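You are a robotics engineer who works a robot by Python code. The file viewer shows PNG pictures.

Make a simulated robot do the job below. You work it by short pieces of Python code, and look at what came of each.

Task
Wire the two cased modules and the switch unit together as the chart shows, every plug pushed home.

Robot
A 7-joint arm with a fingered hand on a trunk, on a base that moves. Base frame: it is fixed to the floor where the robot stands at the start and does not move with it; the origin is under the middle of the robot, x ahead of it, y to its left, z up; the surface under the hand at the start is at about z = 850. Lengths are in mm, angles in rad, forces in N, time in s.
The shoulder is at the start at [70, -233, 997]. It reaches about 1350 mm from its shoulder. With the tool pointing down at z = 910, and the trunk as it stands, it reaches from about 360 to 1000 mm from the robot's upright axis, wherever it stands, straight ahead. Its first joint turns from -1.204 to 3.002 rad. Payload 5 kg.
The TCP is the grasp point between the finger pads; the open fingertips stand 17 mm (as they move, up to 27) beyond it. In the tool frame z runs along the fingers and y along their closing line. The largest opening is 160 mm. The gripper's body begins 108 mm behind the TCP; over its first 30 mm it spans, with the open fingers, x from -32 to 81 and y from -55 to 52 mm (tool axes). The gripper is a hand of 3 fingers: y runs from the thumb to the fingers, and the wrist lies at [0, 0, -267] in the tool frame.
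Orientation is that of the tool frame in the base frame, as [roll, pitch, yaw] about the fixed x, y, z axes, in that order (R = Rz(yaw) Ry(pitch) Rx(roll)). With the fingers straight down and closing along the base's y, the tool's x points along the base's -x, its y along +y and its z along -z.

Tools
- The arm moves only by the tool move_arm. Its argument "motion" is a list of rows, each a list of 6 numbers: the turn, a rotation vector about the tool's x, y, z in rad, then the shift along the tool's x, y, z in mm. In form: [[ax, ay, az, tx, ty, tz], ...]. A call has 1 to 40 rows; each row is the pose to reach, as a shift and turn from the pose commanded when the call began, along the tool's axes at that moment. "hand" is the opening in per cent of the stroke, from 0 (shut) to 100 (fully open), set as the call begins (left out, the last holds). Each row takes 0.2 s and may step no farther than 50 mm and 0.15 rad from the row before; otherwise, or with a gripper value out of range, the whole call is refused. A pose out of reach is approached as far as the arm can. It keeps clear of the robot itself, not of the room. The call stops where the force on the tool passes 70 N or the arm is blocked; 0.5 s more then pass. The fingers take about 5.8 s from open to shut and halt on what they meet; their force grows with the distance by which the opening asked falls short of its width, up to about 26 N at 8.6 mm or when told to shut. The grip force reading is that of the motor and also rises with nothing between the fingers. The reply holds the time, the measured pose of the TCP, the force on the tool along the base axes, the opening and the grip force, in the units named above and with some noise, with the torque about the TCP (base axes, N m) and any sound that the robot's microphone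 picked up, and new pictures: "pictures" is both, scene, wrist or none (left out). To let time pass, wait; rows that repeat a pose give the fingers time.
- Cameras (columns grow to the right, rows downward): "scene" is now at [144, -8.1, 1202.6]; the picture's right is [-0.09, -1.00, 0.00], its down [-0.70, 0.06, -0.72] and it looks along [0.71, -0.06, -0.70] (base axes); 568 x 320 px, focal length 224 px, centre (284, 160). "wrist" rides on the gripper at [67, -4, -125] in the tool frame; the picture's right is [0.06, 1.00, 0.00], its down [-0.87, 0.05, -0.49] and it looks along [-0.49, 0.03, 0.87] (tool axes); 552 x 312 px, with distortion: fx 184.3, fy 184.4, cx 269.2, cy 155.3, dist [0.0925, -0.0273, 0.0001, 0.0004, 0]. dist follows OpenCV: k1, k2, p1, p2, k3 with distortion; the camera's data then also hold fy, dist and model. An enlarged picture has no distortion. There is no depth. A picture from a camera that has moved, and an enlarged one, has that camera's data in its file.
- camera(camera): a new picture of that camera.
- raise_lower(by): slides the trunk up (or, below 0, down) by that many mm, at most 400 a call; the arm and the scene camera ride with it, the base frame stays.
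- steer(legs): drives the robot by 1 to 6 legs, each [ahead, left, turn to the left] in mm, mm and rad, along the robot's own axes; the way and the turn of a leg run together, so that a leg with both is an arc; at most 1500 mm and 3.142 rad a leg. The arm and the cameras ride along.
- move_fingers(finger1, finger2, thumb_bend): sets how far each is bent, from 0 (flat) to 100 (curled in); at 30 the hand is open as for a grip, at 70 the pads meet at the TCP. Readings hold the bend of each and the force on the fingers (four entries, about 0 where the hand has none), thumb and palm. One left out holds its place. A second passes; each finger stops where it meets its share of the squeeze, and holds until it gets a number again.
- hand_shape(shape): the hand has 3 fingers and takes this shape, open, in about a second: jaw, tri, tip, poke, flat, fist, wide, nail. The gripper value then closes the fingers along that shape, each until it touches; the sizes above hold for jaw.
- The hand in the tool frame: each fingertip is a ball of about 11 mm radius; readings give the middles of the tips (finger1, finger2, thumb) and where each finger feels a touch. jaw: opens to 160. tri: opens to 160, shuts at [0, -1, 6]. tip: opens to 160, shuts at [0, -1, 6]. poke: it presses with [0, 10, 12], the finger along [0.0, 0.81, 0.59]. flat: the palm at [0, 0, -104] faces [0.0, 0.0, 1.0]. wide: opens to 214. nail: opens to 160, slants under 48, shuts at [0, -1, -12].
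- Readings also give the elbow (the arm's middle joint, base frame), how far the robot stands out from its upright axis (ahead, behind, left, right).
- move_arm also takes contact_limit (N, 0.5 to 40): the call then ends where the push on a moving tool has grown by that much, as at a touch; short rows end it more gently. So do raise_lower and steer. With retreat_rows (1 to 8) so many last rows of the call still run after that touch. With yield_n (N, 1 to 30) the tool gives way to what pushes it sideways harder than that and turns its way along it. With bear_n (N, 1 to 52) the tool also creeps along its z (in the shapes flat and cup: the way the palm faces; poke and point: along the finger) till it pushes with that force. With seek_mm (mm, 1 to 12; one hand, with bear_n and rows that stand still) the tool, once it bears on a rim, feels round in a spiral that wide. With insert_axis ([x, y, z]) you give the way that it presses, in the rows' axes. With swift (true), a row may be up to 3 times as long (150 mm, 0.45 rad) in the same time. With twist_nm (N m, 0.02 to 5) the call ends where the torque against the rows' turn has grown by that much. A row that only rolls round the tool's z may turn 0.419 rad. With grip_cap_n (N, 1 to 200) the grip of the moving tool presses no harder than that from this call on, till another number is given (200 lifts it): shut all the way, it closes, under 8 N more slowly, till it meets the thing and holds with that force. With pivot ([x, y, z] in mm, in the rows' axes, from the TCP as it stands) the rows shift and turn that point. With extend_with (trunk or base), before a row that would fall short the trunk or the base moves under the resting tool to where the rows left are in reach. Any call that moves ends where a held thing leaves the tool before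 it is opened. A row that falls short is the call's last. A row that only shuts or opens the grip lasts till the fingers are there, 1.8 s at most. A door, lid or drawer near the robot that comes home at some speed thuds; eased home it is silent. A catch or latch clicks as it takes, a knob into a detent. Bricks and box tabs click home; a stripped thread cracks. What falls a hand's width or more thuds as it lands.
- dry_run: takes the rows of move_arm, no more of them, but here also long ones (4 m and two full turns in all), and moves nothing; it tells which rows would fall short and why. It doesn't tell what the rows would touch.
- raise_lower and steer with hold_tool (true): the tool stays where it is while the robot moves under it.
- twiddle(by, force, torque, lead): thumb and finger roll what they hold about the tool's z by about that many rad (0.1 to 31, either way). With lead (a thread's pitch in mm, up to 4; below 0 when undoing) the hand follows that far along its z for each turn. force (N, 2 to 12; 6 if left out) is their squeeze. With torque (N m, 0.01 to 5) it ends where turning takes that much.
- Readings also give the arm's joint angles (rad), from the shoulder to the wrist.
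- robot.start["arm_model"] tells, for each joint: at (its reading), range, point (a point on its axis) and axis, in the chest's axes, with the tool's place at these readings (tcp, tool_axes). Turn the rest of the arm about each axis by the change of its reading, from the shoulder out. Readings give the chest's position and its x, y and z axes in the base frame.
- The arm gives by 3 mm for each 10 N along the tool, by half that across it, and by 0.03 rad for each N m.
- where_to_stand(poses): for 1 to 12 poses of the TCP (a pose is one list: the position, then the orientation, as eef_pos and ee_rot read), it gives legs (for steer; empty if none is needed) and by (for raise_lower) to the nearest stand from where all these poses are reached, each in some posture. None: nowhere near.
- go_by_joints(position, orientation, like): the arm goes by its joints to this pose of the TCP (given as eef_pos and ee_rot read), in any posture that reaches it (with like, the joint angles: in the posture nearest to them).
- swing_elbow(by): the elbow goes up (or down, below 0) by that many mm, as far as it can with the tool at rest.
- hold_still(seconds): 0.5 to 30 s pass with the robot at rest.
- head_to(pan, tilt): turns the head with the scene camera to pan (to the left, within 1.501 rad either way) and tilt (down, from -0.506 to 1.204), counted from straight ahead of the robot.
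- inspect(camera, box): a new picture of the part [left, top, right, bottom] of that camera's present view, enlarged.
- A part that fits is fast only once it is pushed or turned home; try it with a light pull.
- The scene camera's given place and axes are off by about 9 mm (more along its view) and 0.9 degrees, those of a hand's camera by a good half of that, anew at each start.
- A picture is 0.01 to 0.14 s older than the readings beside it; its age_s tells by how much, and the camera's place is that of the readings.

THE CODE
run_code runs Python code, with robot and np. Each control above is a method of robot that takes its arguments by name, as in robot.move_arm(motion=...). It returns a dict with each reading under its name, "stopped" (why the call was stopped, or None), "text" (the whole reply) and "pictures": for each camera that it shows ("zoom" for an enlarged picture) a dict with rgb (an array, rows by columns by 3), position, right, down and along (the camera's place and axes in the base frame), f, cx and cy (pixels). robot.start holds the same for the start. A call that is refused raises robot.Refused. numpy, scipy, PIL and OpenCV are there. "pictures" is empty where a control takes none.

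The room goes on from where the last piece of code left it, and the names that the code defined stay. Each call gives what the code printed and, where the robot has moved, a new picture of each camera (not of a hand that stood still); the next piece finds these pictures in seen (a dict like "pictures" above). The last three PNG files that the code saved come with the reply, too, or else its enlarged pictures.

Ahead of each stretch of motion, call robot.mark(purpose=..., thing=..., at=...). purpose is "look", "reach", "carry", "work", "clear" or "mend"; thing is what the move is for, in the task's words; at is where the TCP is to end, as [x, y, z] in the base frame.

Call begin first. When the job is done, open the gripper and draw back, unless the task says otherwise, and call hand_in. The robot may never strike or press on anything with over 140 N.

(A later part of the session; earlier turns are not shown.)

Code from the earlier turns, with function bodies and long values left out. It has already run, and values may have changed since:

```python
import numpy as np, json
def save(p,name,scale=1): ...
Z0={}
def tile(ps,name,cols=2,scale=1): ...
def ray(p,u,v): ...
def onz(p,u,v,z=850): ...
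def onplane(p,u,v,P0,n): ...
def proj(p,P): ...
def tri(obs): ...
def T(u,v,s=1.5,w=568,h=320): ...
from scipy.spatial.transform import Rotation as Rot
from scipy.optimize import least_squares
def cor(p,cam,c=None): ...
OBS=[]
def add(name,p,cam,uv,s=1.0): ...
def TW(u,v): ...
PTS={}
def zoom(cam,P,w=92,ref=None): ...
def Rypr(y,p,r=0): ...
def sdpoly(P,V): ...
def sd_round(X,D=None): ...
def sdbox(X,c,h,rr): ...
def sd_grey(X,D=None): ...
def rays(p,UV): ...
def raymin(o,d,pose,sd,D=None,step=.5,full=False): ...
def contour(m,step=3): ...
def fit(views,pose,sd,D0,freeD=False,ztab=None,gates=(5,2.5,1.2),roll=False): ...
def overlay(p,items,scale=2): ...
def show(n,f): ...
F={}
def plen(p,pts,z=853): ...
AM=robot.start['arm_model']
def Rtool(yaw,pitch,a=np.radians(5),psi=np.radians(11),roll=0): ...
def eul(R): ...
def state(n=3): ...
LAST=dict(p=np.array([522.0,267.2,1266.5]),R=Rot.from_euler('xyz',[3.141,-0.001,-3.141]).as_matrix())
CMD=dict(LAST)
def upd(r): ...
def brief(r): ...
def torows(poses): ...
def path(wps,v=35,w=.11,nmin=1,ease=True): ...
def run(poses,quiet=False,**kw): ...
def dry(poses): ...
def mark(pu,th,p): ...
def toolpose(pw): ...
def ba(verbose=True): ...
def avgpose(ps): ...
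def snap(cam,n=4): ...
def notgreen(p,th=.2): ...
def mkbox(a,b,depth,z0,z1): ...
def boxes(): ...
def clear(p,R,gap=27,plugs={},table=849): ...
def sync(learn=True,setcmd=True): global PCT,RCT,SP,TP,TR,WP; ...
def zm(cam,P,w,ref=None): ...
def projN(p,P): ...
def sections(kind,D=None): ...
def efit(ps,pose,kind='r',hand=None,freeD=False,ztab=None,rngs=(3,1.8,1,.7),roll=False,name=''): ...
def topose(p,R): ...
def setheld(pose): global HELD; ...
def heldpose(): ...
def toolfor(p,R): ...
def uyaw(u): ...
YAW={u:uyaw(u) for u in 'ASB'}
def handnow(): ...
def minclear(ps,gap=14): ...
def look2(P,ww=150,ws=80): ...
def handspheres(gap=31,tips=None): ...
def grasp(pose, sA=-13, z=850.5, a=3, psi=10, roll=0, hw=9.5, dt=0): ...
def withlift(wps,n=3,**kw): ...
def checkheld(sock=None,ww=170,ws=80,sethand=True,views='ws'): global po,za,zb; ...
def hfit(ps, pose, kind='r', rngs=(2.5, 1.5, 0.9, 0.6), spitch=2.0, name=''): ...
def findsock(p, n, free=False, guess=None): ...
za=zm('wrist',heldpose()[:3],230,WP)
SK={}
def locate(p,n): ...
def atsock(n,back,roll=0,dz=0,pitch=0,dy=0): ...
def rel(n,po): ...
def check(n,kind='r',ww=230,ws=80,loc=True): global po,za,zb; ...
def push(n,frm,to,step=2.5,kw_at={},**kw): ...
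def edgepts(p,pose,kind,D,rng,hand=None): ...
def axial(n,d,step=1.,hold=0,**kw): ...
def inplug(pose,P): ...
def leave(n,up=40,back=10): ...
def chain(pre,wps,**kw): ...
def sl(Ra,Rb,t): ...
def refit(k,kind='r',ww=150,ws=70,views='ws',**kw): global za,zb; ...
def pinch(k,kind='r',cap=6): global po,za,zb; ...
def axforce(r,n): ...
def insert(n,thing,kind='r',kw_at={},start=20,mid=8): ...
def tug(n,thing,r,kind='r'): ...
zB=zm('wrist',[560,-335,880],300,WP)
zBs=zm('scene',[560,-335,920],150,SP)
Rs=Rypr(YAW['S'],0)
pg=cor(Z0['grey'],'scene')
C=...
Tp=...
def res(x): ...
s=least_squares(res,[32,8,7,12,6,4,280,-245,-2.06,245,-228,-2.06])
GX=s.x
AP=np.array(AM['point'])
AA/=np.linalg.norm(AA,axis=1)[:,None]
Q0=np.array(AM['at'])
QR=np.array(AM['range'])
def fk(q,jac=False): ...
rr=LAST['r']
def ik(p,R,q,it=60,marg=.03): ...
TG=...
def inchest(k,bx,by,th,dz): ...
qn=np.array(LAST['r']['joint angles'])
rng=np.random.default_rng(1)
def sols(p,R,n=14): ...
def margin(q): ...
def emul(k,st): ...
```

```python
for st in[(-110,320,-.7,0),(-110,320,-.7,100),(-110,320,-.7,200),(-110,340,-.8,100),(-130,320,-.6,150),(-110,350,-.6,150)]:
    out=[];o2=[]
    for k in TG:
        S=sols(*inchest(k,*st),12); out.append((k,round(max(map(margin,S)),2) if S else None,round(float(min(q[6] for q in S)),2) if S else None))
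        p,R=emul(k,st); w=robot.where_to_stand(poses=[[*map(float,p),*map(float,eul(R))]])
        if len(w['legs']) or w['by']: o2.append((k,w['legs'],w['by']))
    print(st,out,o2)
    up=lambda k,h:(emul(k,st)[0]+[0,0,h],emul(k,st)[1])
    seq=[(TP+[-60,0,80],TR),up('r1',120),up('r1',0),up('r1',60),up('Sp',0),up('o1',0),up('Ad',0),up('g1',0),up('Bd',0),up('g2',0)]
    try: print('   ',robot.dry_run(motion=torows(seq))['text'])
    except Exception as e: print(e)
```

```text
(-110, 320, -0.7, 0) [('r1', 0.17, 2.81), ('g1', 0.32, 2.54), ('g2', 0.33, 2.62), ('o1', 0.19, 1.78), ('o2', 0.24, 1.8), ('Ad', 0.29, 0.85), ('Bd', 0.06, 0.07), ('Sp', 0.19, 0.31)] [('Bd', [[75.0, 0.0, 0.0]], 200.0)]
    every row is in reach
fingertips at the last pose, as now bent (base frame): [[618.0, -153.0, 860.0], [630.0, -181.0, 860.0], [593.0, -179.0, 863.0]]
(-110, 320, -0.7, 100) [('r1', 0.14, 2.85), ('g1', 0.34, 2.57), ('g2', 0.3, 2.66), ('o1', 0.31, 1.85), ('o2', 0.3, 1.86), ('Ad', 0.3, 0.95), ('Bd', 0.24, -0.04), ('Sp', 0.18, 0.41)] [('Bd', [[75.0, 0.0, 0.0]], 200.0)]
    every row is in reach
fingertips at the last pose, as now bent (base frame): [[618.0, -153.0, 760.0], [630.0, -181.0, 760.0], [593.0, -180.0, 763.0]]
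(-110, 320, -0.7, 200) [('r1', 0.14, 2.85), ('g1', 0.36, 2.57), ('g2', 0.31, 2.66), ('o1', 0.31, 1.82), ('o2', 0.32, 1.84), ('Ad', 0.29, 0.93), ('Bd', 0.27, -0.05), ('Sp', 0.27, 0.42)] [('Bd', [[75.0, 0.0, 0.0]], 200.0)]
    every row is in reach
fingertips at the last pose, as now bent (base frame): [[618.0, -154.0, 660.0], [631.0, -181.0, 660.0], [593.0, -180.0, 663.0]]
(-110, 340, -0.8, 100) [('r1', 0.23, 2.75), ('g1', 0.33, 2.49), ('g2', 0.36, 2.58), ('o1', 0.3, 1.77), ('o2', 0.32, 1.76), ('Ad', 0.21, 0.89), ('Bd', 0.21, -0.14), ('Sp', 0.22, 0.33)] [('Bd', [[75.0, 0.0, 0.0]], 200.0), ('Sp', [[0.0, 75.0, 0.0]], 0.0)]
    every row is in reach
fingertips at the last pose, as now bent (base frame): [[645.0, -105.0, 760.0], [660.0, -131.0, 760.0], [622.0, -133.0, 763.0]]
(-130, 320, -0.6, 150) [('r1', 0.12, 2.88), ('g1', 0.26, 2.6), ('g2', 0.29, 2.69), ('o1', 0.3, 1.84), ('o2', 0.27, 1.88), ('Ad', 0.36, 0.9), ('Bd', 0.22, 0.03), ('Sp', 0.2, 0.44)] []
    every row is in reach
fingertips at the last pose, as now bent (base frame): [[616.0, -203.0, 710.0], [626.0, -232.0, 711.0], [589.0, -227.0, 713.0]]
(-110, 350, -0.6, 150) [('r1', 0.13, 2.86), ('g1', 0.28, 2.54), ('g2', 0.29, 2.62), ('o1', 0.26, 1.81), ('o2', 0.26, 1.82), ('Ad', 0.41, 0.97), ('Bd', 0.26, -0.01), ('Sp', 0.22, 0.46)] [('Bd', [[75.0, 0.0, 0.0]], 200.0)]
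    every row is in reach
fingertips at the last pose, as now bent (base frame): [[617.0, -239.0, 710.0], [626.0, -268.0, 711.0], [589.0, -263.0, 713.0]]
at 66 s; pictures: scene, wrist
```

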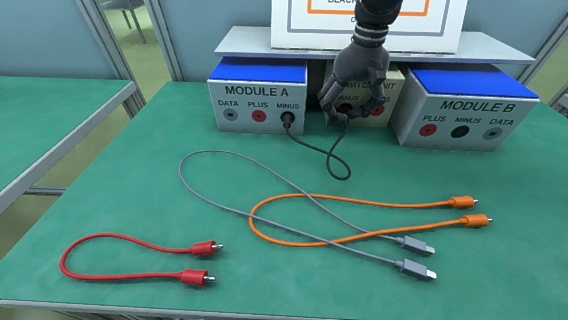

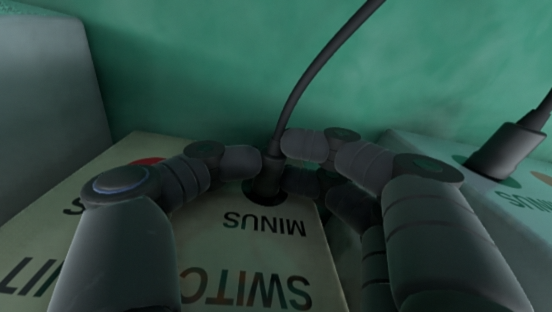

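```python
zo=zm('scene',[340,-360,860],92,SP); zr=zm('scene',[287,100,860],100,SP)
RD=np.array([32,9.5,10.5,8,16,3.7,9.5])
for k in('r1','r2'): F[k],_=efit([zr],F[k][0] if isinstance(F[k],tuple) else F[k],ztab=849.5,name=k)
pre,w0=leave('Sm')
ps=chain(pre,[w0,(TP+[-45,6,55],CMD['R'])],v=25)
print(minclear(ps,31))
mark('clear','second plug of the black lead',ps[-1][0]+[0,0,130])
r=run(ps,hand=19.5)
r=robot.raise_lower(by=130); upd(r); print(r['stopped'],r['eef_pos'])
mark('look','floor beside the robot',r['eef_pos'])
r=robot.head_to(pan=1.45,tilt=1.05); upd(r); sync()
```

```text
r1 [306.51  82.38 866.88] [-95.16  15.4    0.  ] [32.   9.5 10.5  8.  16.   3.7  9.5] 0.17 [175]
r2 [263.62  89.98 862.4 ] [-102.92    6.51   -0.  ] [32.   9.5 10.5  8.  16.   3.7  9.5] 0.2 [165]
[5.6, 5.4, 5.2, 6.2, 8.2, 9.6, 18.0, 24.9, 29.5]
t 68.2 stop: None pos [556.9, -199.8, 945.3] F [-0.4, 0.3, 0.7] T [0.01, -0.02, -0.02] gap 31.2 grip 0.1
  ff [0.1, 0.1, 0.0, 0.0, 0.2, 0.0] tips [[15.1, 26.0, -11.0], [-15.3, 26.2, -13.0], [0.2, -28.9, -13.1]] bend [67.0, 67.0, 52.0] q [2.576, 0.731, -2.08, 2.26, -1.255, 0.628, 1.44]
  > joints allow a turn about the tool's z of: [1.571, -4.363]
  meas-cmd [-0.45  0.79 -2.68] [-0.03 -0.31  0.24]
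None [556.8, -199.1, 1074.3]
tool [ 556.84 -200.01 1075.09] -cmd [ -0.51   0.57 127.11] [ 0.14 -0.12  0.13]
at 72 s; pictures: scene, wrist, 336_zoom.png, 337_zoom.png
```

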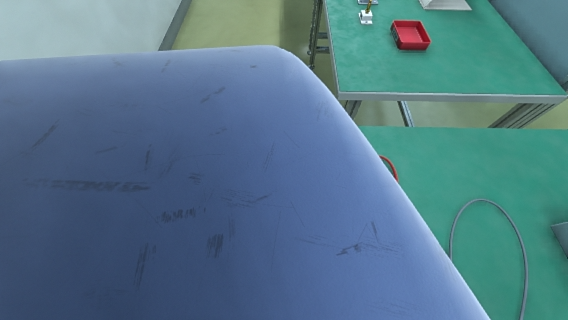

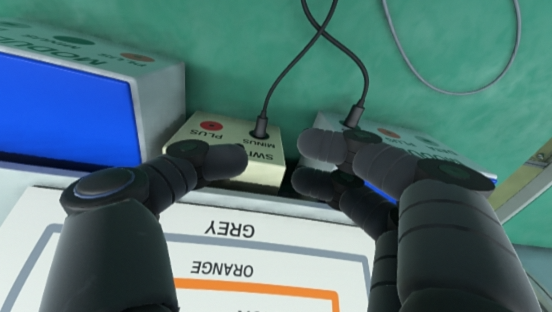

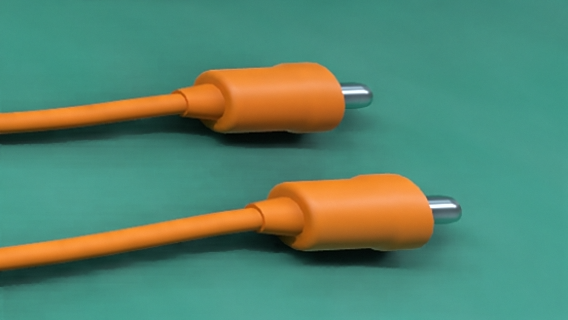

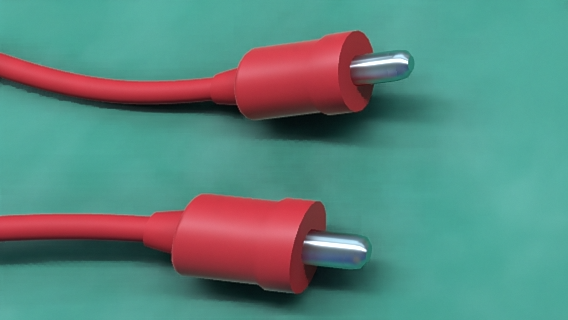

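```python
sp=cor(SP,'scene')
for q in[(170,49),(192,0),(290,50),(335,92),(320,52)]: print(q,onz(sp,*q,0))
print(onz(sp,338,93,850),onz(sp,327,0,850))
save(robot.inspect(camera='scene',box=[120,0,350,130])['pictures']['zoom'],'a.png',2)
zW=zm('wrist',PTS['Bm'],150,WP); save(zW,'b.png',2)
zW2=zm('wrist',PTS['Sp'],130,WP); locate(zW2,'Sp')
```

```text
(170, 49) [-770.9  2140.95    0.  ]
(192, 0) [-643.01 3036.93    0.  ]
(290, 50) [ 354.8  2003.81    0.  ]
(335, 92) [ 651.69 1412.76    0.  ]
(320, 52) [ 631.59 1943.47    0.  ]
[279.93 541.48 850.  ] [ 360.17 1066.24  850.  ]
Sp ring off [ 2.76 -1.65] radius 18.04 inliers 117
Sp at [ 617.67 -289.74  901.38] [ 0.07  2.91 -0.99]
at 72 s; pictures: a.png, b.png
```

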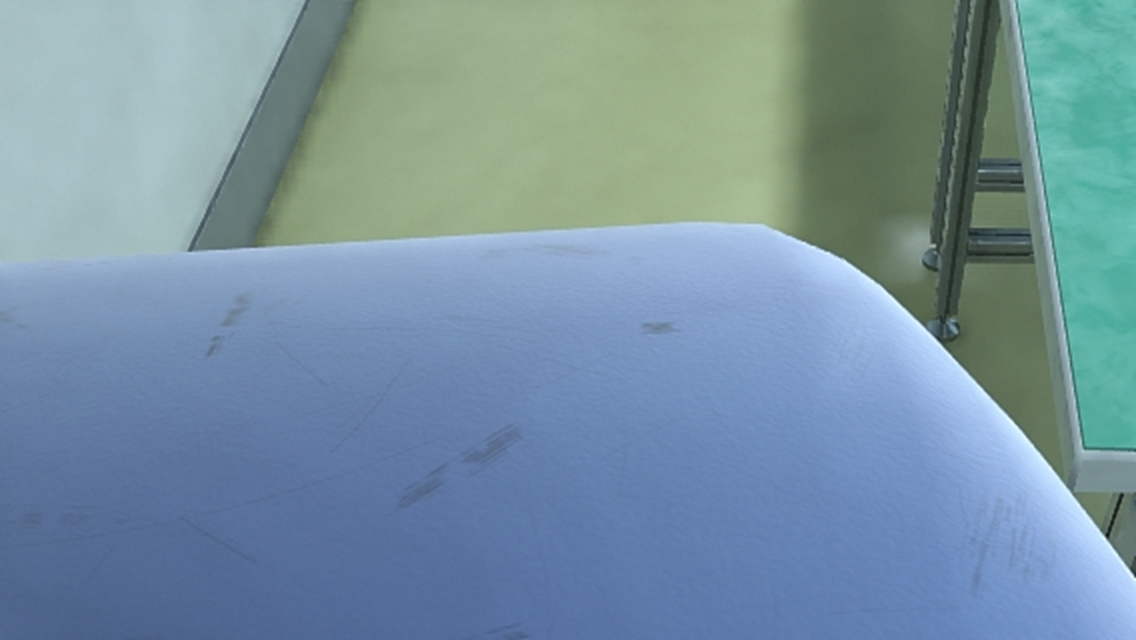

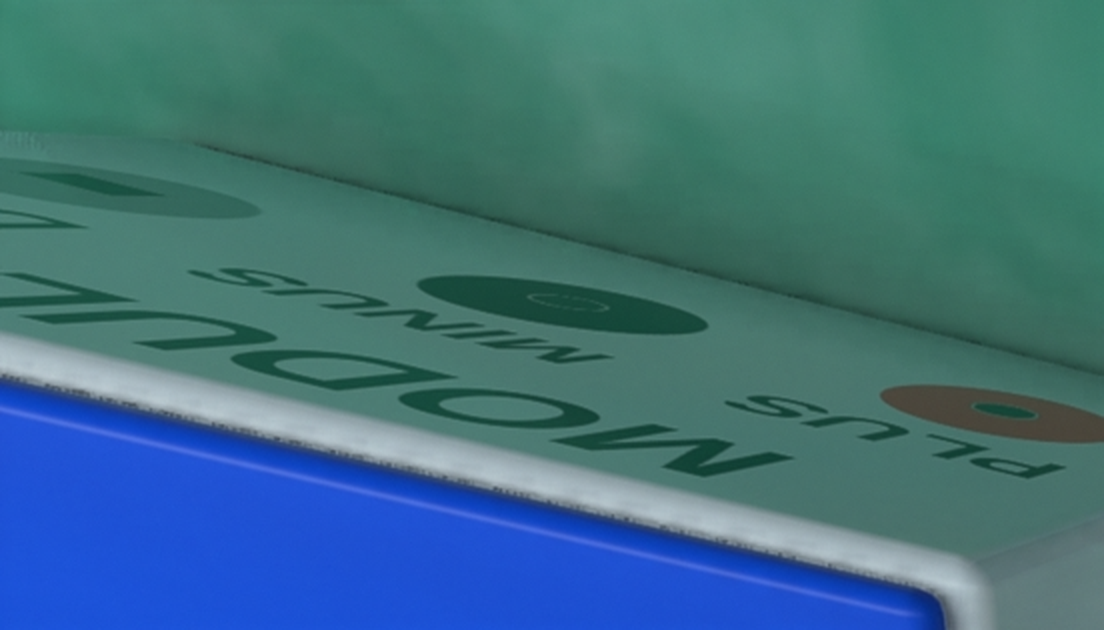

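```python
for n,uv in [('Bp',(1004,411)),('Bm',(568,303)),('Bd',(97,184))]:
    X,e=tri([(cor(p,c),*u) for m,p,c,u,s_ in OBS if m==n]+[(zW,uv[0]/2,uv[1]/2)]*2); print(n,X,e,PTS[n]); SK[n]=X
e=SK['Bp']-SK['Bd']; print(np.degrees(np.arctan2(-e[0],e[1])),np.degrees(YAW['B']),np.linalg.norm(e))
SK['Sp']=PTS['Sp']+[0,2,1]
th_=-.65; M=np.array([[np.sin(th_),-(1-np.cos(th_))],[1-np.cos(th_),np.sin(th_)]])/th_; al=np.linalg.solve(M,[-128,328]); print(al)
mark('reach','first plug of the red lead',[309,107,869])
r=robot.steer(legs=[[float(al[0]),float(al[1]),th_]]); upd(r); print(r['text'])
r=robot.head_to(pan=0.1,tilt=0.8); upd(r); sync()
save(SP,'a.png',2)
```

```text
Bp [ 526.07 -374.82  903.74] [0.47, 0.8, 0.59, 0.59] [ 530.43 -379.66  899.98]
Bm [ 514.64 -444.03  903.73] [0.31, 0.77, 0.53, 0.53] [ 518.28 -448.89  900.58]
Bd [ 502.91 -513.09  903.44] [0.51, 0.8, 0.61, 0.61] [ 506.26 -518.42  900.61]
-9.509234538137411 -9.597959060495349 140.19607510025065
[-230.06  274.77]
time_s: 75.0
eef_pos: [198.0, -173.7, 1075.9]
ee_rot: [3.125, 0.051, 2.513]
force: [0.0, 0.1, 0.5]
ft_torque: [-0.03, -0.02, -0.04]
finger_gap: 31.2
grasp_force: 0.1
shape: nail
bend: [67.0, 67.0, 52.0]
finger forces: [0.1, 0.0, 0.0, 0.0, 0.0, 0.0]
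fingertips: [[15.1, 26.0, -11.0], [-15.3, 26.2, -13.0], [0.2, -28.9, -13.1]]
joint angles: [2.58, 0.728, -2.086, 2.26, -1.25, 0.632, 1.44]
elbow: [-221.9, -338.6, 1488.5]
trunk travel left (down, up): [-517.0, 423.0]
robot x, y, heading: [-129.9, 319.2, -0.643]
stands out: [600.0, 280.0, 280.0, 683.0]
chest position: [-128.5, 315.8, 1126.1]
chest axes: [[0.8001, -0.5999, -0.0027], [0.5999, 0.8001, 0.0037], [0.0, -0.0046, 1.0]]
head pan, tilt: [1.449, 1.051]
tool [ 197.01 -173.2  1074.4 ] -cmd [-359.82   26.82   -0.69] [  0.02   0.08 -36.92]
at 77 s; pictures: scene, wrist, a.png
```

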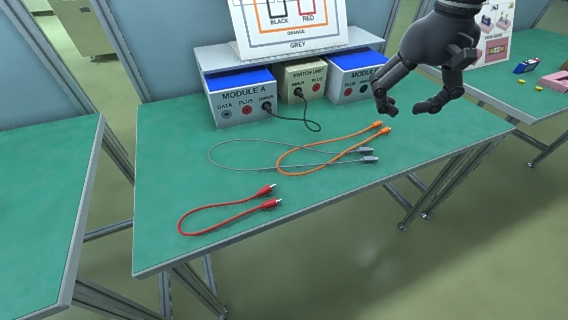

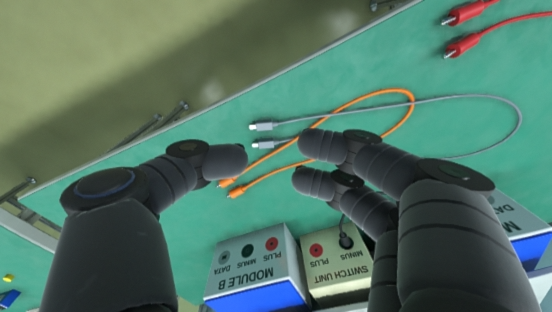

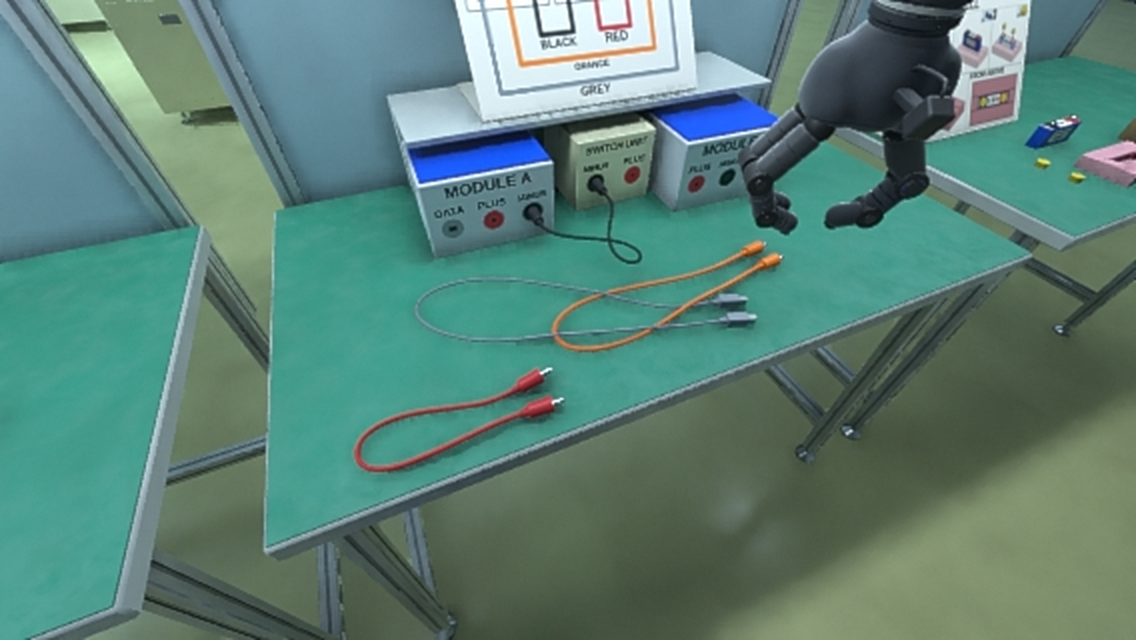

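```python
zA=zm('scene',PTS['Ap'],95,SP); findsock(zA,'Ap'); findsock(zA,'Ad')
zr2=zm('scene',[287,100,860],92,SP); zr3=zm('wrist',[287,100,860],120,WP)
I=[]
for k in('r1','r2'): F[k],ims=efit([zr,zr2,zr3],F[k],ztab=849.5,name=k,rngs=(4,3,2,1.2))
zo2=zm('scene',[340,-360,860],60,SP); zo3=zm('wrist',[340,-360,860],70,WP)
for k,fr,bk in [('o1',(325,96),(215,102)),('o2',(412,210),(290,217))]:
    a=onz(zo,*fr,863); b=onz(zo,*bk,859)
    F[k],_=efit([zo],np.r_[a,np.arctan2(*(a-b)[[1,0]]),.1,0],ztab=849.5,name=k)
    F[k],_=efit([zo,zo2],F[k],ztab=849.5,name=k,rngs=(4,3,2,1.2))
GD=np.array([31.5,7.9,8.4,13,4.1,6.2,10.])
F['g1']=np.r_[GX[6:8],857.9,GX[8],0,0];F['g2']=np.r_[GX[9:11],857.9,GX[11],0,0]
zg2=zm('scene',[270,-228,857],50,SP); zg3=zm('wrist',[270,-228,857],70,WP)
tile([overlay(p,[(F[k],'r') for k in ks_],1.5) for p,ks_ in[(zr2,['r1','r2']),(zr3,['r1','r2']),(zo2,['o1','o2']),(zo3,['o1','o2'])]],'a.png',2)
tile([overlay(p,[]) for p in(zg2,zg3)],'b.png',1)
tile([overlay(p,[(F[k],'g') for k in('g1','g2')]) for p in(zg2,zg3)],'c.png',1)
```

```text
Ap ring off [-0.5   0.25] radius 17.86 inliers 120
Ad ring off [-0.55  0.31] radius 18.04 inliers 120
r1 [306.42  83.01 867.3 ] [-95.44  15.87  -0.  ] [32.   9.5 10.5  8.  16.   3.7  9.5] 0.43 [175, 200, 182]
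r2 [264.18  90.56 860.99] [-102.26    3.98    0.  ] [32.   9.5 10.5  8.  16.   3.7  9.5] 0.36 [169, 166, 176]
o1 [ 360.44 -384.45  859.71] [-92.71   1.16  -0.  ] [32.   9.5 10.5  8.  16.   3.7  9.5] 0.2 [169]
o1 [ 360.48 -384.27  859.73] [-92.52   1.07   0.  ] [32.   9.5 10.5  8.  16.   3.7  9.5] 0.23 [168, 189]
o2 [ 321.4  -382.33  859.6 ] [-92.55   0.98   0.  ] [32.   9.5 10.5  8.  16.   3.7  9.5] 0.19 [175]
o2 [ 321.46 -382.12  859.6 ] [-92.39   0.98   0.  ] [32.   9.5 10.5  8.  16.   3.7  9.5] 0.23 [180, 192]
at 77 s; pictures: a.png, b.png, c.png
```

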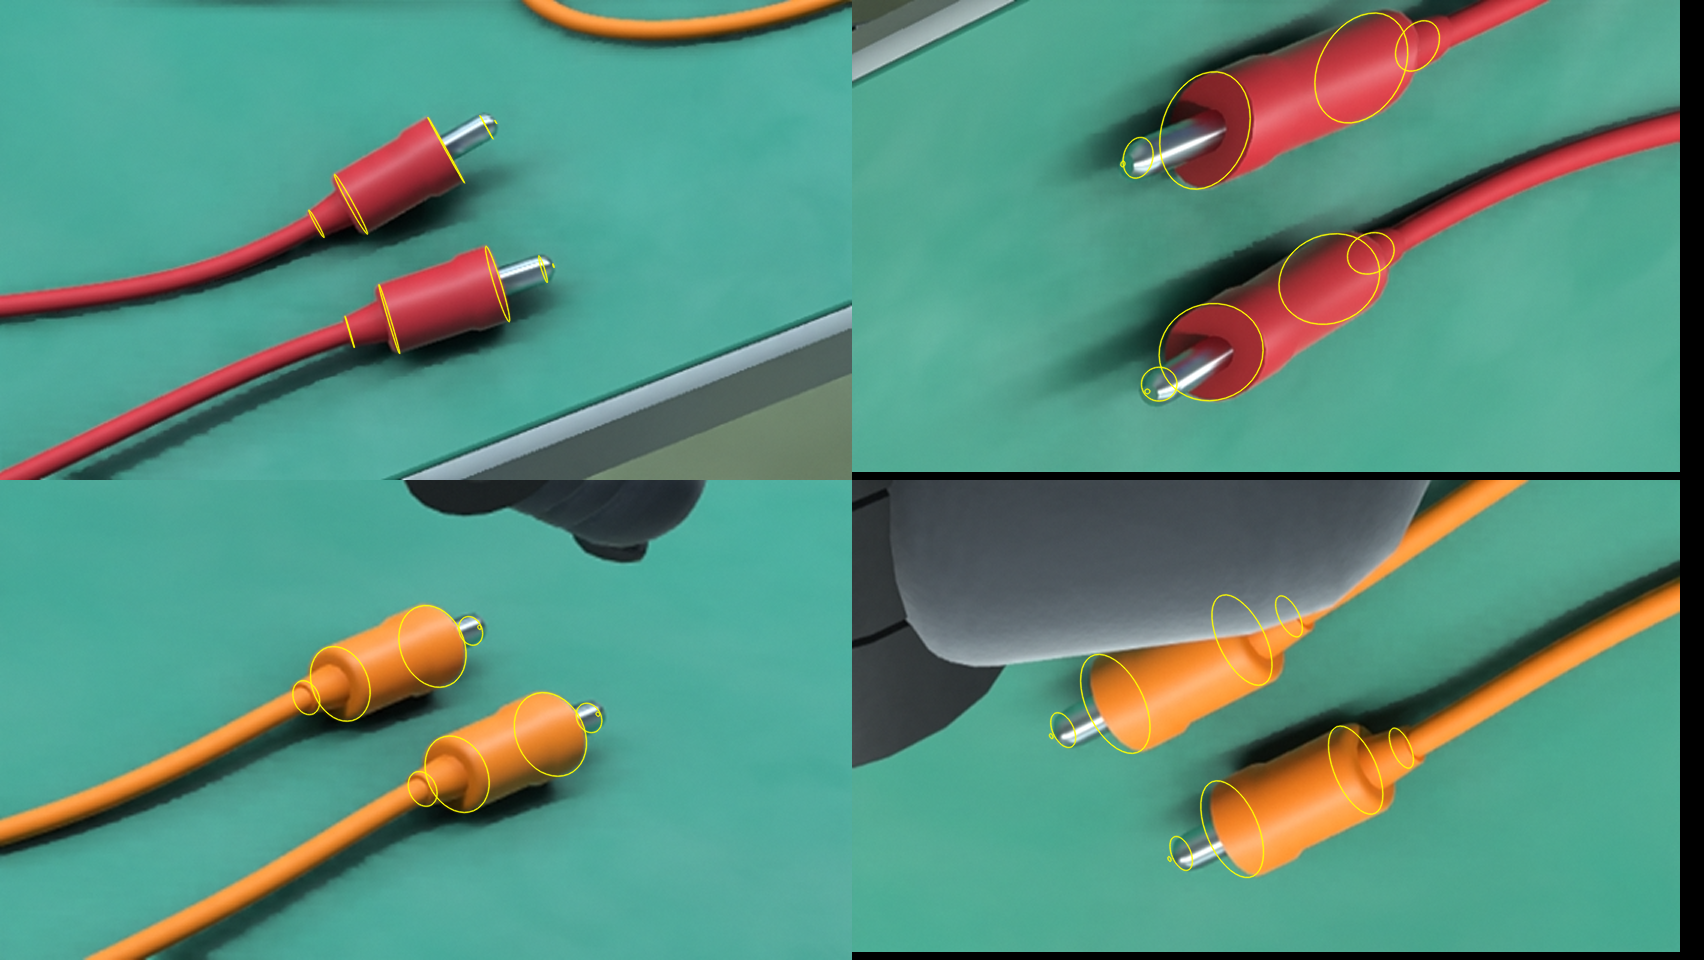

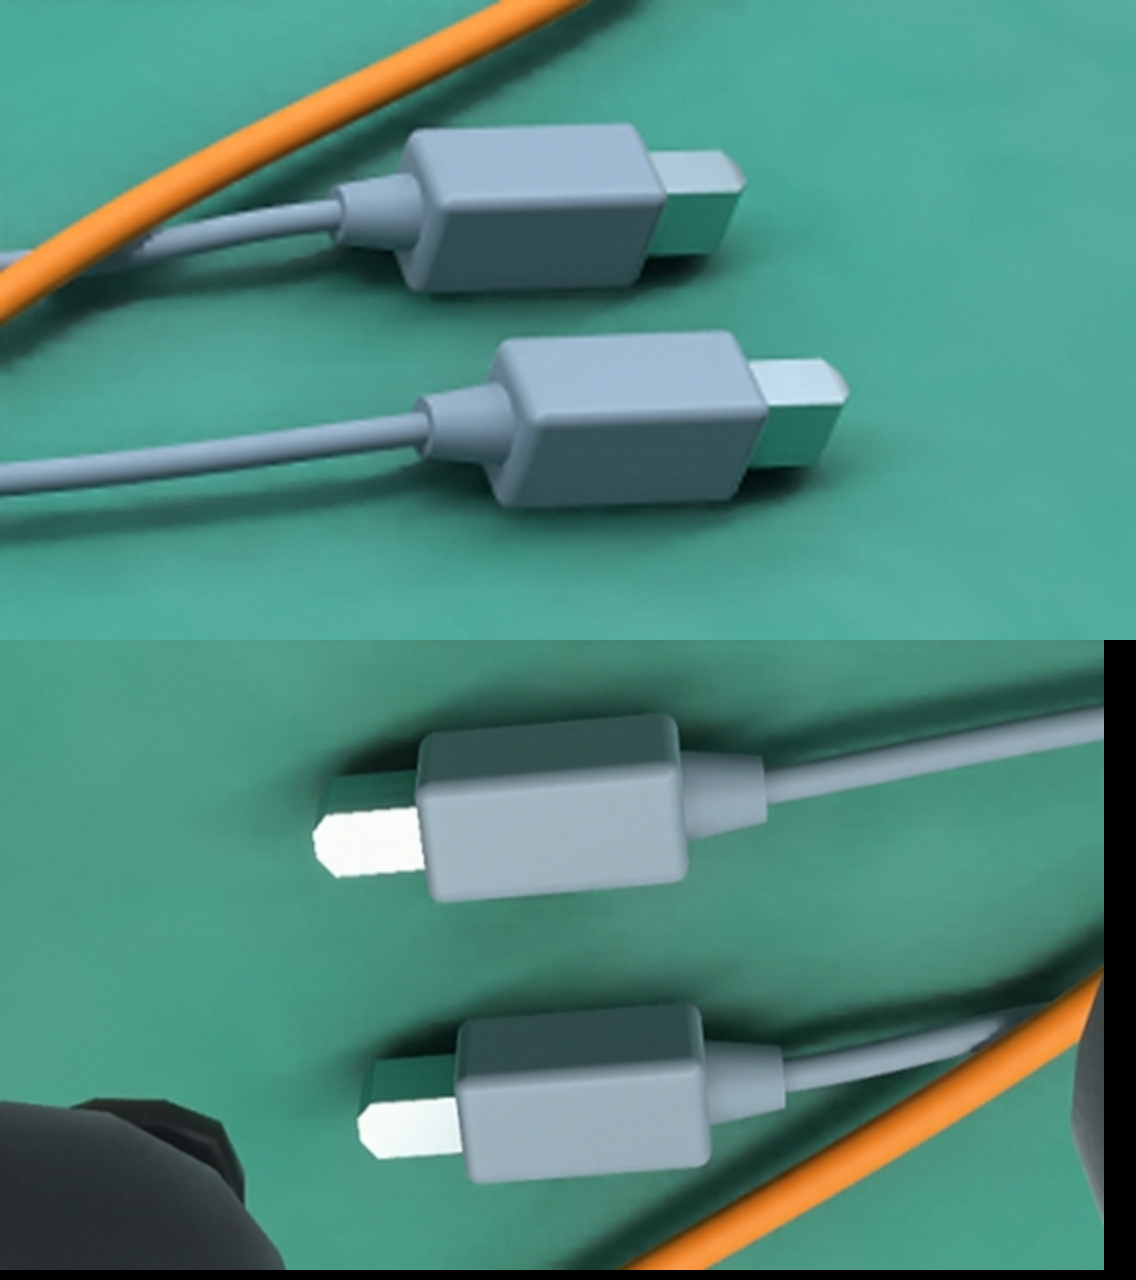

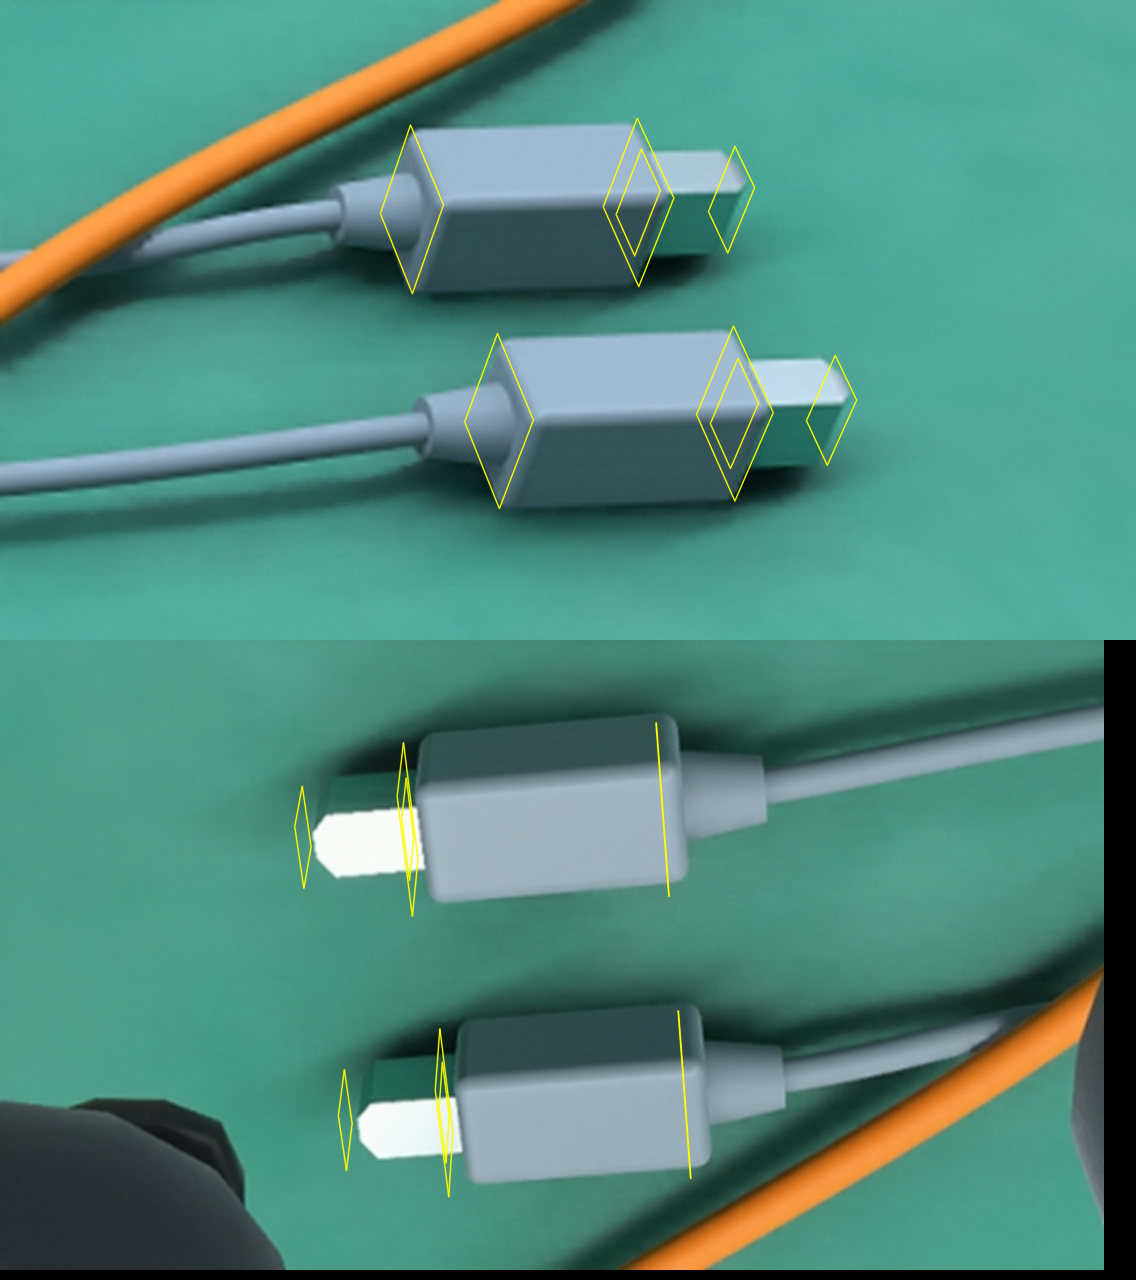

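```python
SHAPE=['jaw']
def handspheres(gap=31,tips=None):
    S=[]; nail=SHAPE[0]=='nail'
    def cap(a,b,r1,r2,n,tag):
        for t in np.linspace(0,1,n): S.append((*(np.array(a,float)*(1-t)+np.array(b,float)*t),r1*(1-t)+r2*t,tag))
    for k,(x,sg) in enumerate(((15,1),(-15,1),(0,-1))):
        z=(-11.3 if k<2 else -13) if nail else (6 if k<2 else 5)
        t=np.array(tips[k]) if tips is not None else np.array([x,sg*(gap/2+(10.3 if k<2 else 12.2)),z]); y=abs(t[1])
        if nail: j1=[x,sg*(y+24.5),-20]; j2=[x,sg*(70+(.55 if k<2 else .4)*(y-26.6)),-56.8-.28*(y-26.6)]
        elif k<2: j1=[x,y+19,-11.7]; j2=[x,56.3+.5*(y-23.7),-50.8]
        else: j1=[0,-y-11.5,-17.3]; j2=[0,-61.4-.5*(y-25),-49.8]
        cap(t,j1,10.7,11.5,6,k); cap(j1,j2,11.5,11.5,9,k); cap(j2,[x*1.2,sg*37,-108],13 if k<2 else 14,15 if k<2 else 17,7,k)
        for dx in(-6,6): S.append((*(t+([dx,-sg*7,11.3] if nail else [dx,-1.9 if k<2 else -3,13.7])),.5,k))
    for z in(-135,-145): cap([0,-25,z],[0,25,z],33,33,4,3)
    cap([0,0,-175],[0,0,-300],40,55,6,3); cap([30,-4,-135],[70,-4,-135],12,20,4,4)
    return np.array(S)
def grasp(pose,sA=-13,z=850.5,a=3,psi=10,roll=0,hw=9.5,dt=0):
    Rp=Rypr(pose[3],0); R=Rtool(pose[3],0,np.radians(a),np.radians(psi),np.radians(roll))
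    g=(2*(hw+11)-15*np.sin(np.radians(psi)))/np.cos(np.radians(psi))
    p=pose[:3]+Rp@np.array([sA,hw+11+dt,0])-R@np.array([-15,g/2-.4,-11 if SHAPE[0]=='nail' else 6]); p[2]=z
    return p,R
PL={k:(F[k],'r') for k in('r1','r2')}
gp,gR=grasp(F['r1'],sA=-11,z=873,a=1,roll=1,dt=4.5); print(gp,clear(gp,gR,25,PL,849.5))
ps=path([(gp+[-8,-35,95],sl(TR,gR,.9)),(gp+[0,0,32],gR)],nmin=24); dry(ps+[(gp,gR)])
mark('reach','first plug of the red lead',gp)
r=robot.hand_shape(shape='jaw')
r=run(ps,hand=16); sync()
refit('r1',views='w',rngs=(4,2.5,1.2,.7))
```

```text
[312.04 105.14 873.  ] {'r1': [8.1, 7.9, 1.2], 'r2': [43.6, 49.7, 1.3], 'table': [3.2, 3.8, 3.8]}
25 rows; every row is in reach
fingertips at the last pose, as now bent (base frame): [[336.0, 122.0, 884.0], [338.0, 92.0, 886.0], [283.0, 103.0, 886.0]]
t 82.9 stop: None pos [312.7, 104.8, 905.2] F [0.6, 0.2, -0.3] T [-0.01, -0.03, 0.0] gap 26.8 grip 0.0
  ff [0.0, 0.0, 0.0, 0.1, 0.1, 0.0] tips [[15.0, 23.2, 6.4], [-15.3, 23.4, 5.1], [0.2, -25.2, 4.3]] bend [64.0, 64.0, 63.0] q [2.222, 0.162, -1.881, 2.262, -1.03, 0.358, 2.941]
  > joints allow a turn about the tool's z of: [0.0, -5.934]
  meas-cmd [ 0.66 -0.34  0.2 ] [-0.01  0.26  0.22]
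tool [312.1  105.41 904.09] -cmd [ 0.06  0.28 -0.91] [-0.04  0.14  0.22]
r1 [308.59  83.57 864.13] [-93.  10.  -0.] [32.   9.5 10.5  8.  16.   3.7  9.5] 0.21 [161]
at 83 s; pictures: scene, wrist, a.png
```

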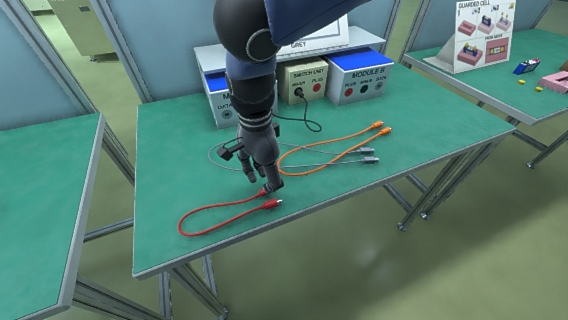

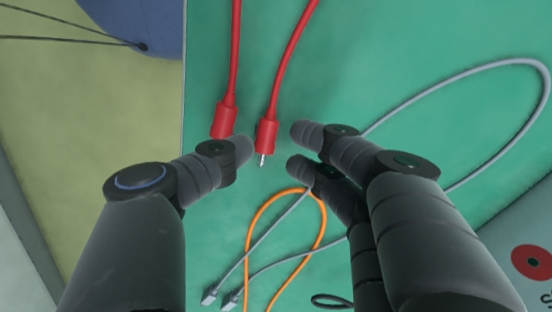

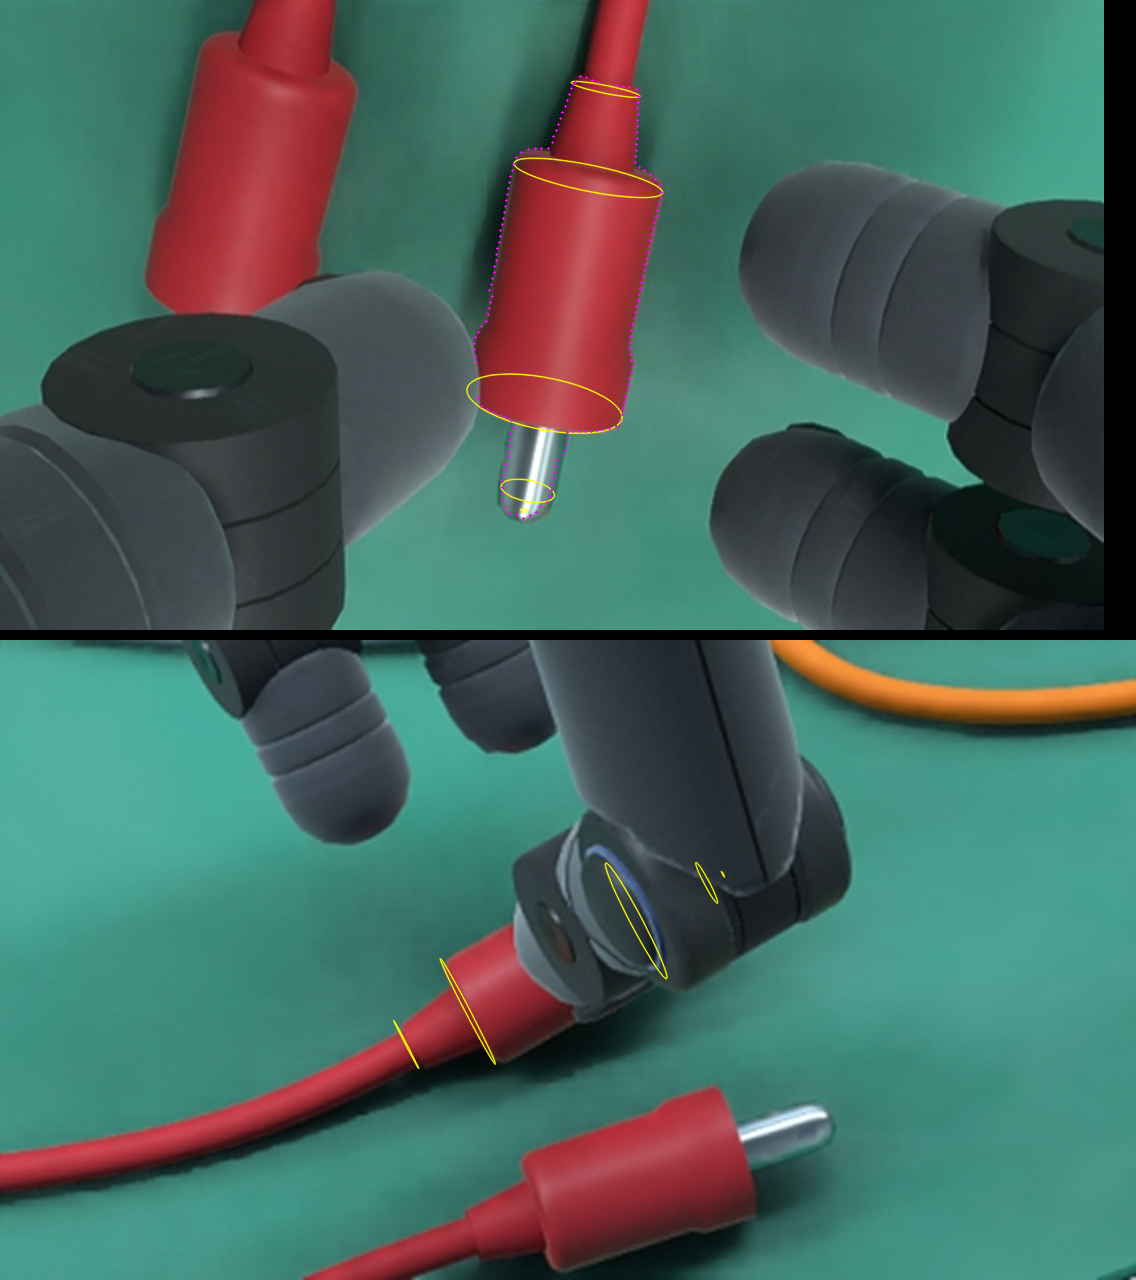

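```python
F['r2'],_=efit([za],F['r2'],hand=handnow(),ztab=849.5,name='r2')
PL={k:(F[k],'r') for k in('r1','r2')}
gp,gR=grasp(F['r1'],sA=-11.5,z=872.5,a=1,roll=1,dt=4.5); print(gp,clear(gp,gR,26.8,PL,849.5))
r=run(path([(gp+[0,0,15],gR),(gp,gR)],v=10)); 
if not r['stopped']:
    r=run([(CMD['p'],CMD['R'])]*2,hand=0,grip_cap_n=2); sync()
    za,zb=look2(F['r1'][:3]+Rypr(*F['r1'][3:])@[-14,0,0],190,70)
    po,ims=efit([za],F['r1']+[3,0,0,0,0,0],hand=handnow(),ztab=849.5,rngs=(4,2.5,1.2,.7))
    if r['finger_gap']>8:
        r=run([(CMD['p'],CMD['R'])]*4,bear_n=5); sync()
        za,zb=look2(F['r1'][:3]+Rypr(*F['r1'][3:])@[-14,0,0],190,70)
        po,ims=efit([za],po,hand=handnow(),ztab=849.5,rngs=(3,2,1.2,.7)); setheld(po)
    tile(ims+[overlay(zb,[(po,'r')])],'a.png',1)
```

```text
r2 [265.79  91.8  859.04] [-100.72    0.15    0.  ] [32.   9.5 10.5  8.  16.   3.7  9.5] 0.12 [123]
[313.29 106.41 872.5 ] {'r1': [8.9, 9.1, 2.3], 'r2': [44.2, 51.0, 1.1], 'table': [2.7, 3.3, 3.3]}
t 84.0 stop: None pos [313.3, 105.7, 874.3] F [-0.2, 0.3, 0.1] T [0.04, 0.01, 0.01] gap 26.8 grip 0.0
  ff [0.1, 0.0, 0.1, 0.1, 0.0, 0.1] tips [[15.0, 23.2, 6.4], [-15.3, 23.4, 5.1], [0.2, -25.2, 4.3]] bend [64.0, 64.0, 63.0] q [2.178, 0.145, -1.906, 2.271, -1.026, 0.29, 2.915]
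  > joints allow a turn about the tool's z of: [0.0, -5.934]
  meas-cmd [ 0.01 -0.71  1.8 ] [-0.03 -0.14 -0.27]
t 85.7 stop: None pos [313.4, 105.6, 874.8] F [-0.6, -0.9, 0.7] T [0.03, 0.02, -0.02] gap 11.3 grip 2.1
  ff [0.0, 1.0, 0.1, 0.1, 1.1, 0.1] tips [[14.4, 10.8, 6.2], [-15.2, 14.2, 6.3], [-0.2, -20.4, 4.1]] bend [70.0, 68.0, 66.0] q [2.18, 0.147, -1.906, 2.271, -1.026, 0.29, 2.915]
  > mean force: [-0.02, 0.01, 0.16]
  > touch: [-, [-15.4, 5.9, 9.4], [-2.8, -10.8, 10.4]]
  > joints allow a turn about the tool's z of: [0.0, -5.934]
  meas-cmd [ 0.11 -0.81  2.3 ] [-0.01 -0.31 -0.15]
tool [314.5  105.39 875.23] -cmd [ 1.21 -1.02  2.73] [-0.09 -0.32 -0.15]
 [312.93  80.45 863.18] [-91.76   7.76  -0.  ] [32.   9.5 10.5  8.  16.   3.7  9.5] 0.19 [96]
t 86.6 stop: None pos [310.9, 104.7, 873.3] F [0.3, -1.5, 3.6] T [0.06, 0.02, 0.02] gap 11.2 grip 2.0
  ff [1.2, 1.5, 0.0, 0.1, 2.3, 0.1] tips [[14.4, 10.8, 6.2], [-15.0, 13.8, 6.9], [-0.2, -20.4, 4.1]] bend [70.0, 68.0, 66.0] q [2.176, 0.145, -1.906, 2.271, -1.026, 0.286, 2.915]
  > mean force: [-0.06, -0.62, 3.01]
  > touch: [[14.2, 3.5, 12.4], [-14.8, 5.9, 8.9], [-1.4, -11.7, 9.1]]
  > joints allow a turn about the tool's z of: [0.0, -5.934]
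  meas-cmd [0. 0. 0.] [ 0.02 -0.   -0.06]
tool [312.4  105.63 873.74] -cmd [1.5  0.93 0.44] [-0.   -0.05 -0.07]
 [310.74  80.63 861.67] [-91.83   4.86  -0.  ] [32.   9.5 10.5  8.  16.   3.7  9.5] 0.18 [92]
in hand [-24.35  -4.85  12.52] [-0.99 -0.15 -0.07]
at 87 s; pictures: scene, wrist, a.png
```

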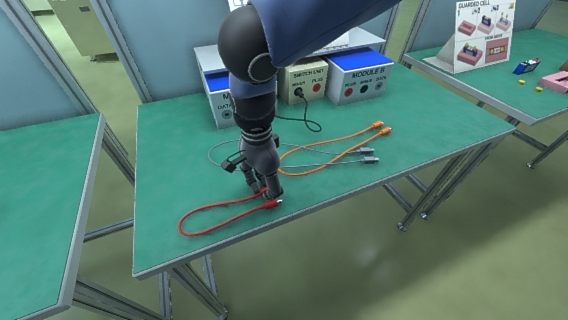

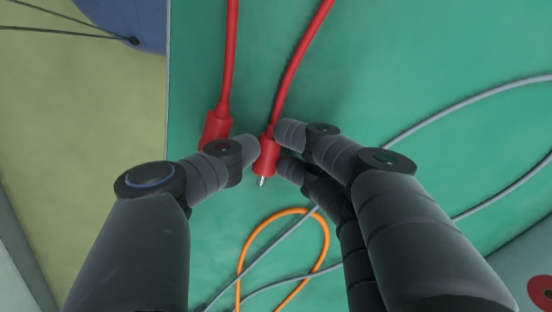

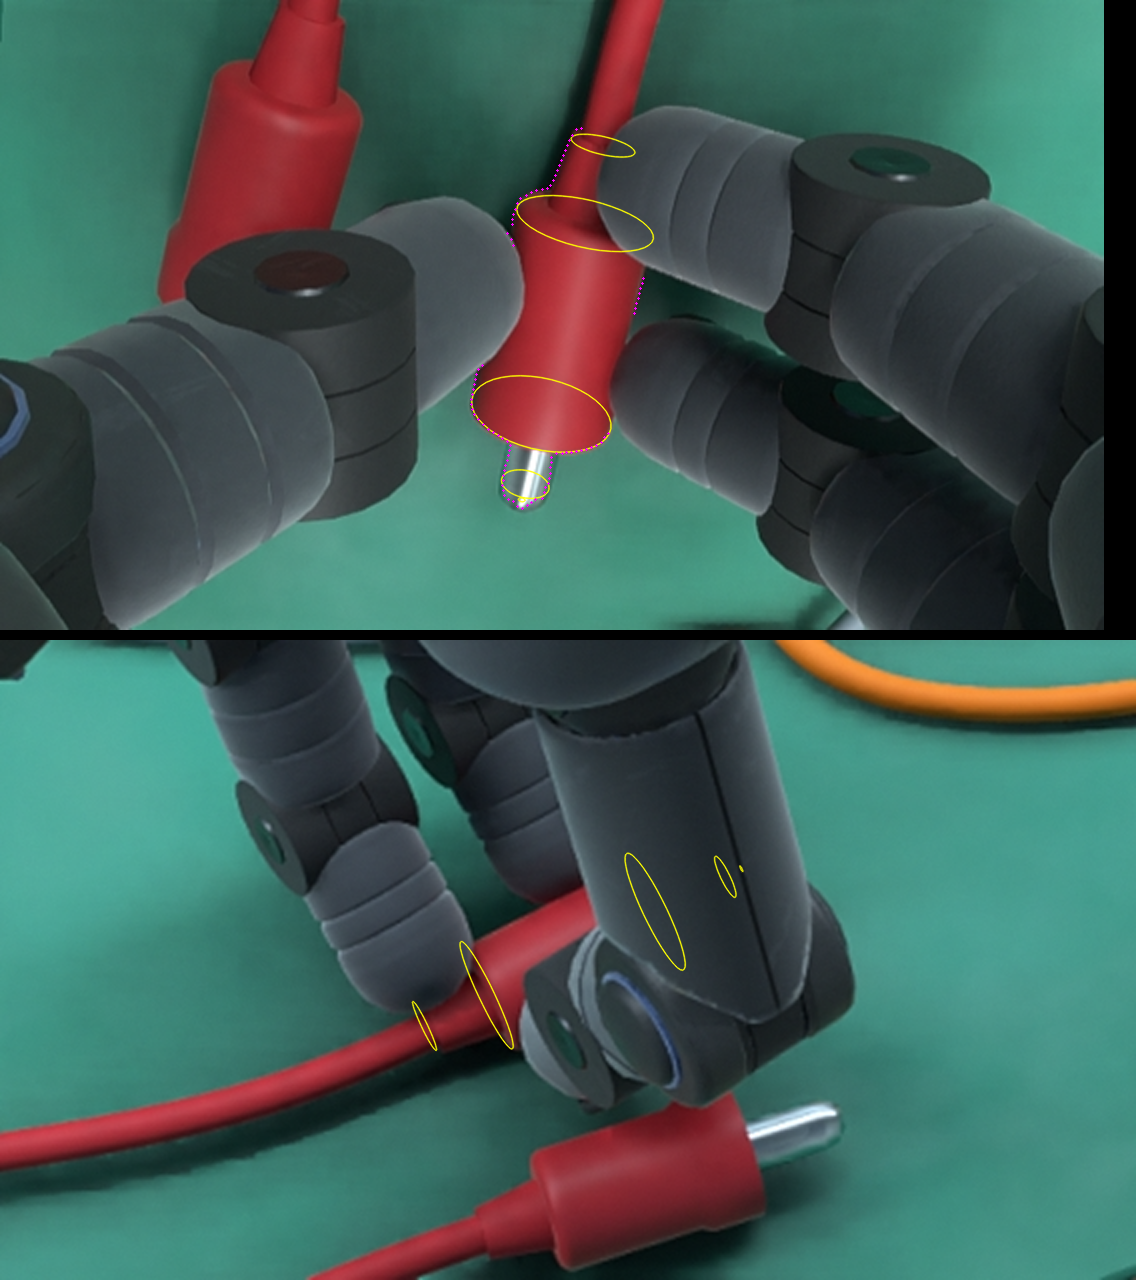

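```python
r=run([(CMD['p'],CMD['R'])]*5,bear_n=13); sync()
za,zb=look2(F['r1'][:3]+Rypr(*F['r1'][3:])@[-14,0,0],190,70)
po,ims=efit([za],po,hand=handnow(),ztab=849.5,rngs=(3,2,1.2,.7)); setheld(po)
tile(ims+[overlay(zb,[(po,'r')])],'a.png',1)
```

```text
t 87.8 stop: None pos [313.3, 105.9, 871.5] F [0.4, -0.3, 11.2] T [0.04, 0.04, 0.0] gap 12.2 grip 2.0
  ff [4.1, 2.0, 0.0, 0.0, 5.0, 0.0] tips [[15.0, 10.2, 5.0], [-15.0, 13.8, 6.9], [-0.8, -20.9, 5.4]] bend [71.0, 68.0, 66.0] q [2.171, 0.145, -1.909, 2.267, -1.026, 0.281, 2.913]
  > mean force: [-0.05, -1.12, 9.04]
  > touch: [[15.1, 2.9, 9.9], [-14.5, 6.0, 8.7], [-2.1, -12.1, 7.9]]
  > joints allow a turn about the tool's z of: [0.0, -5.934]
  meas-cmd [0. 0. 0.] [ 0.04 -0.07  0.07]
tool [313.53 106.36 871.06] -cmd [ 0.23  0.46 -0.44] [-0.03  0.09  0.05]
 [311.72  81.3  860.94] [-90.83   3.52  -0.  ] [32.   9.5 10.5  8.  16.   3.7  9.5] 0.21 [94]
in hand [-24.43  -4.97  10.59] [-0.99 -0.13 -0.04]
at 88 s; pictures: scene, wrist, a.png
```

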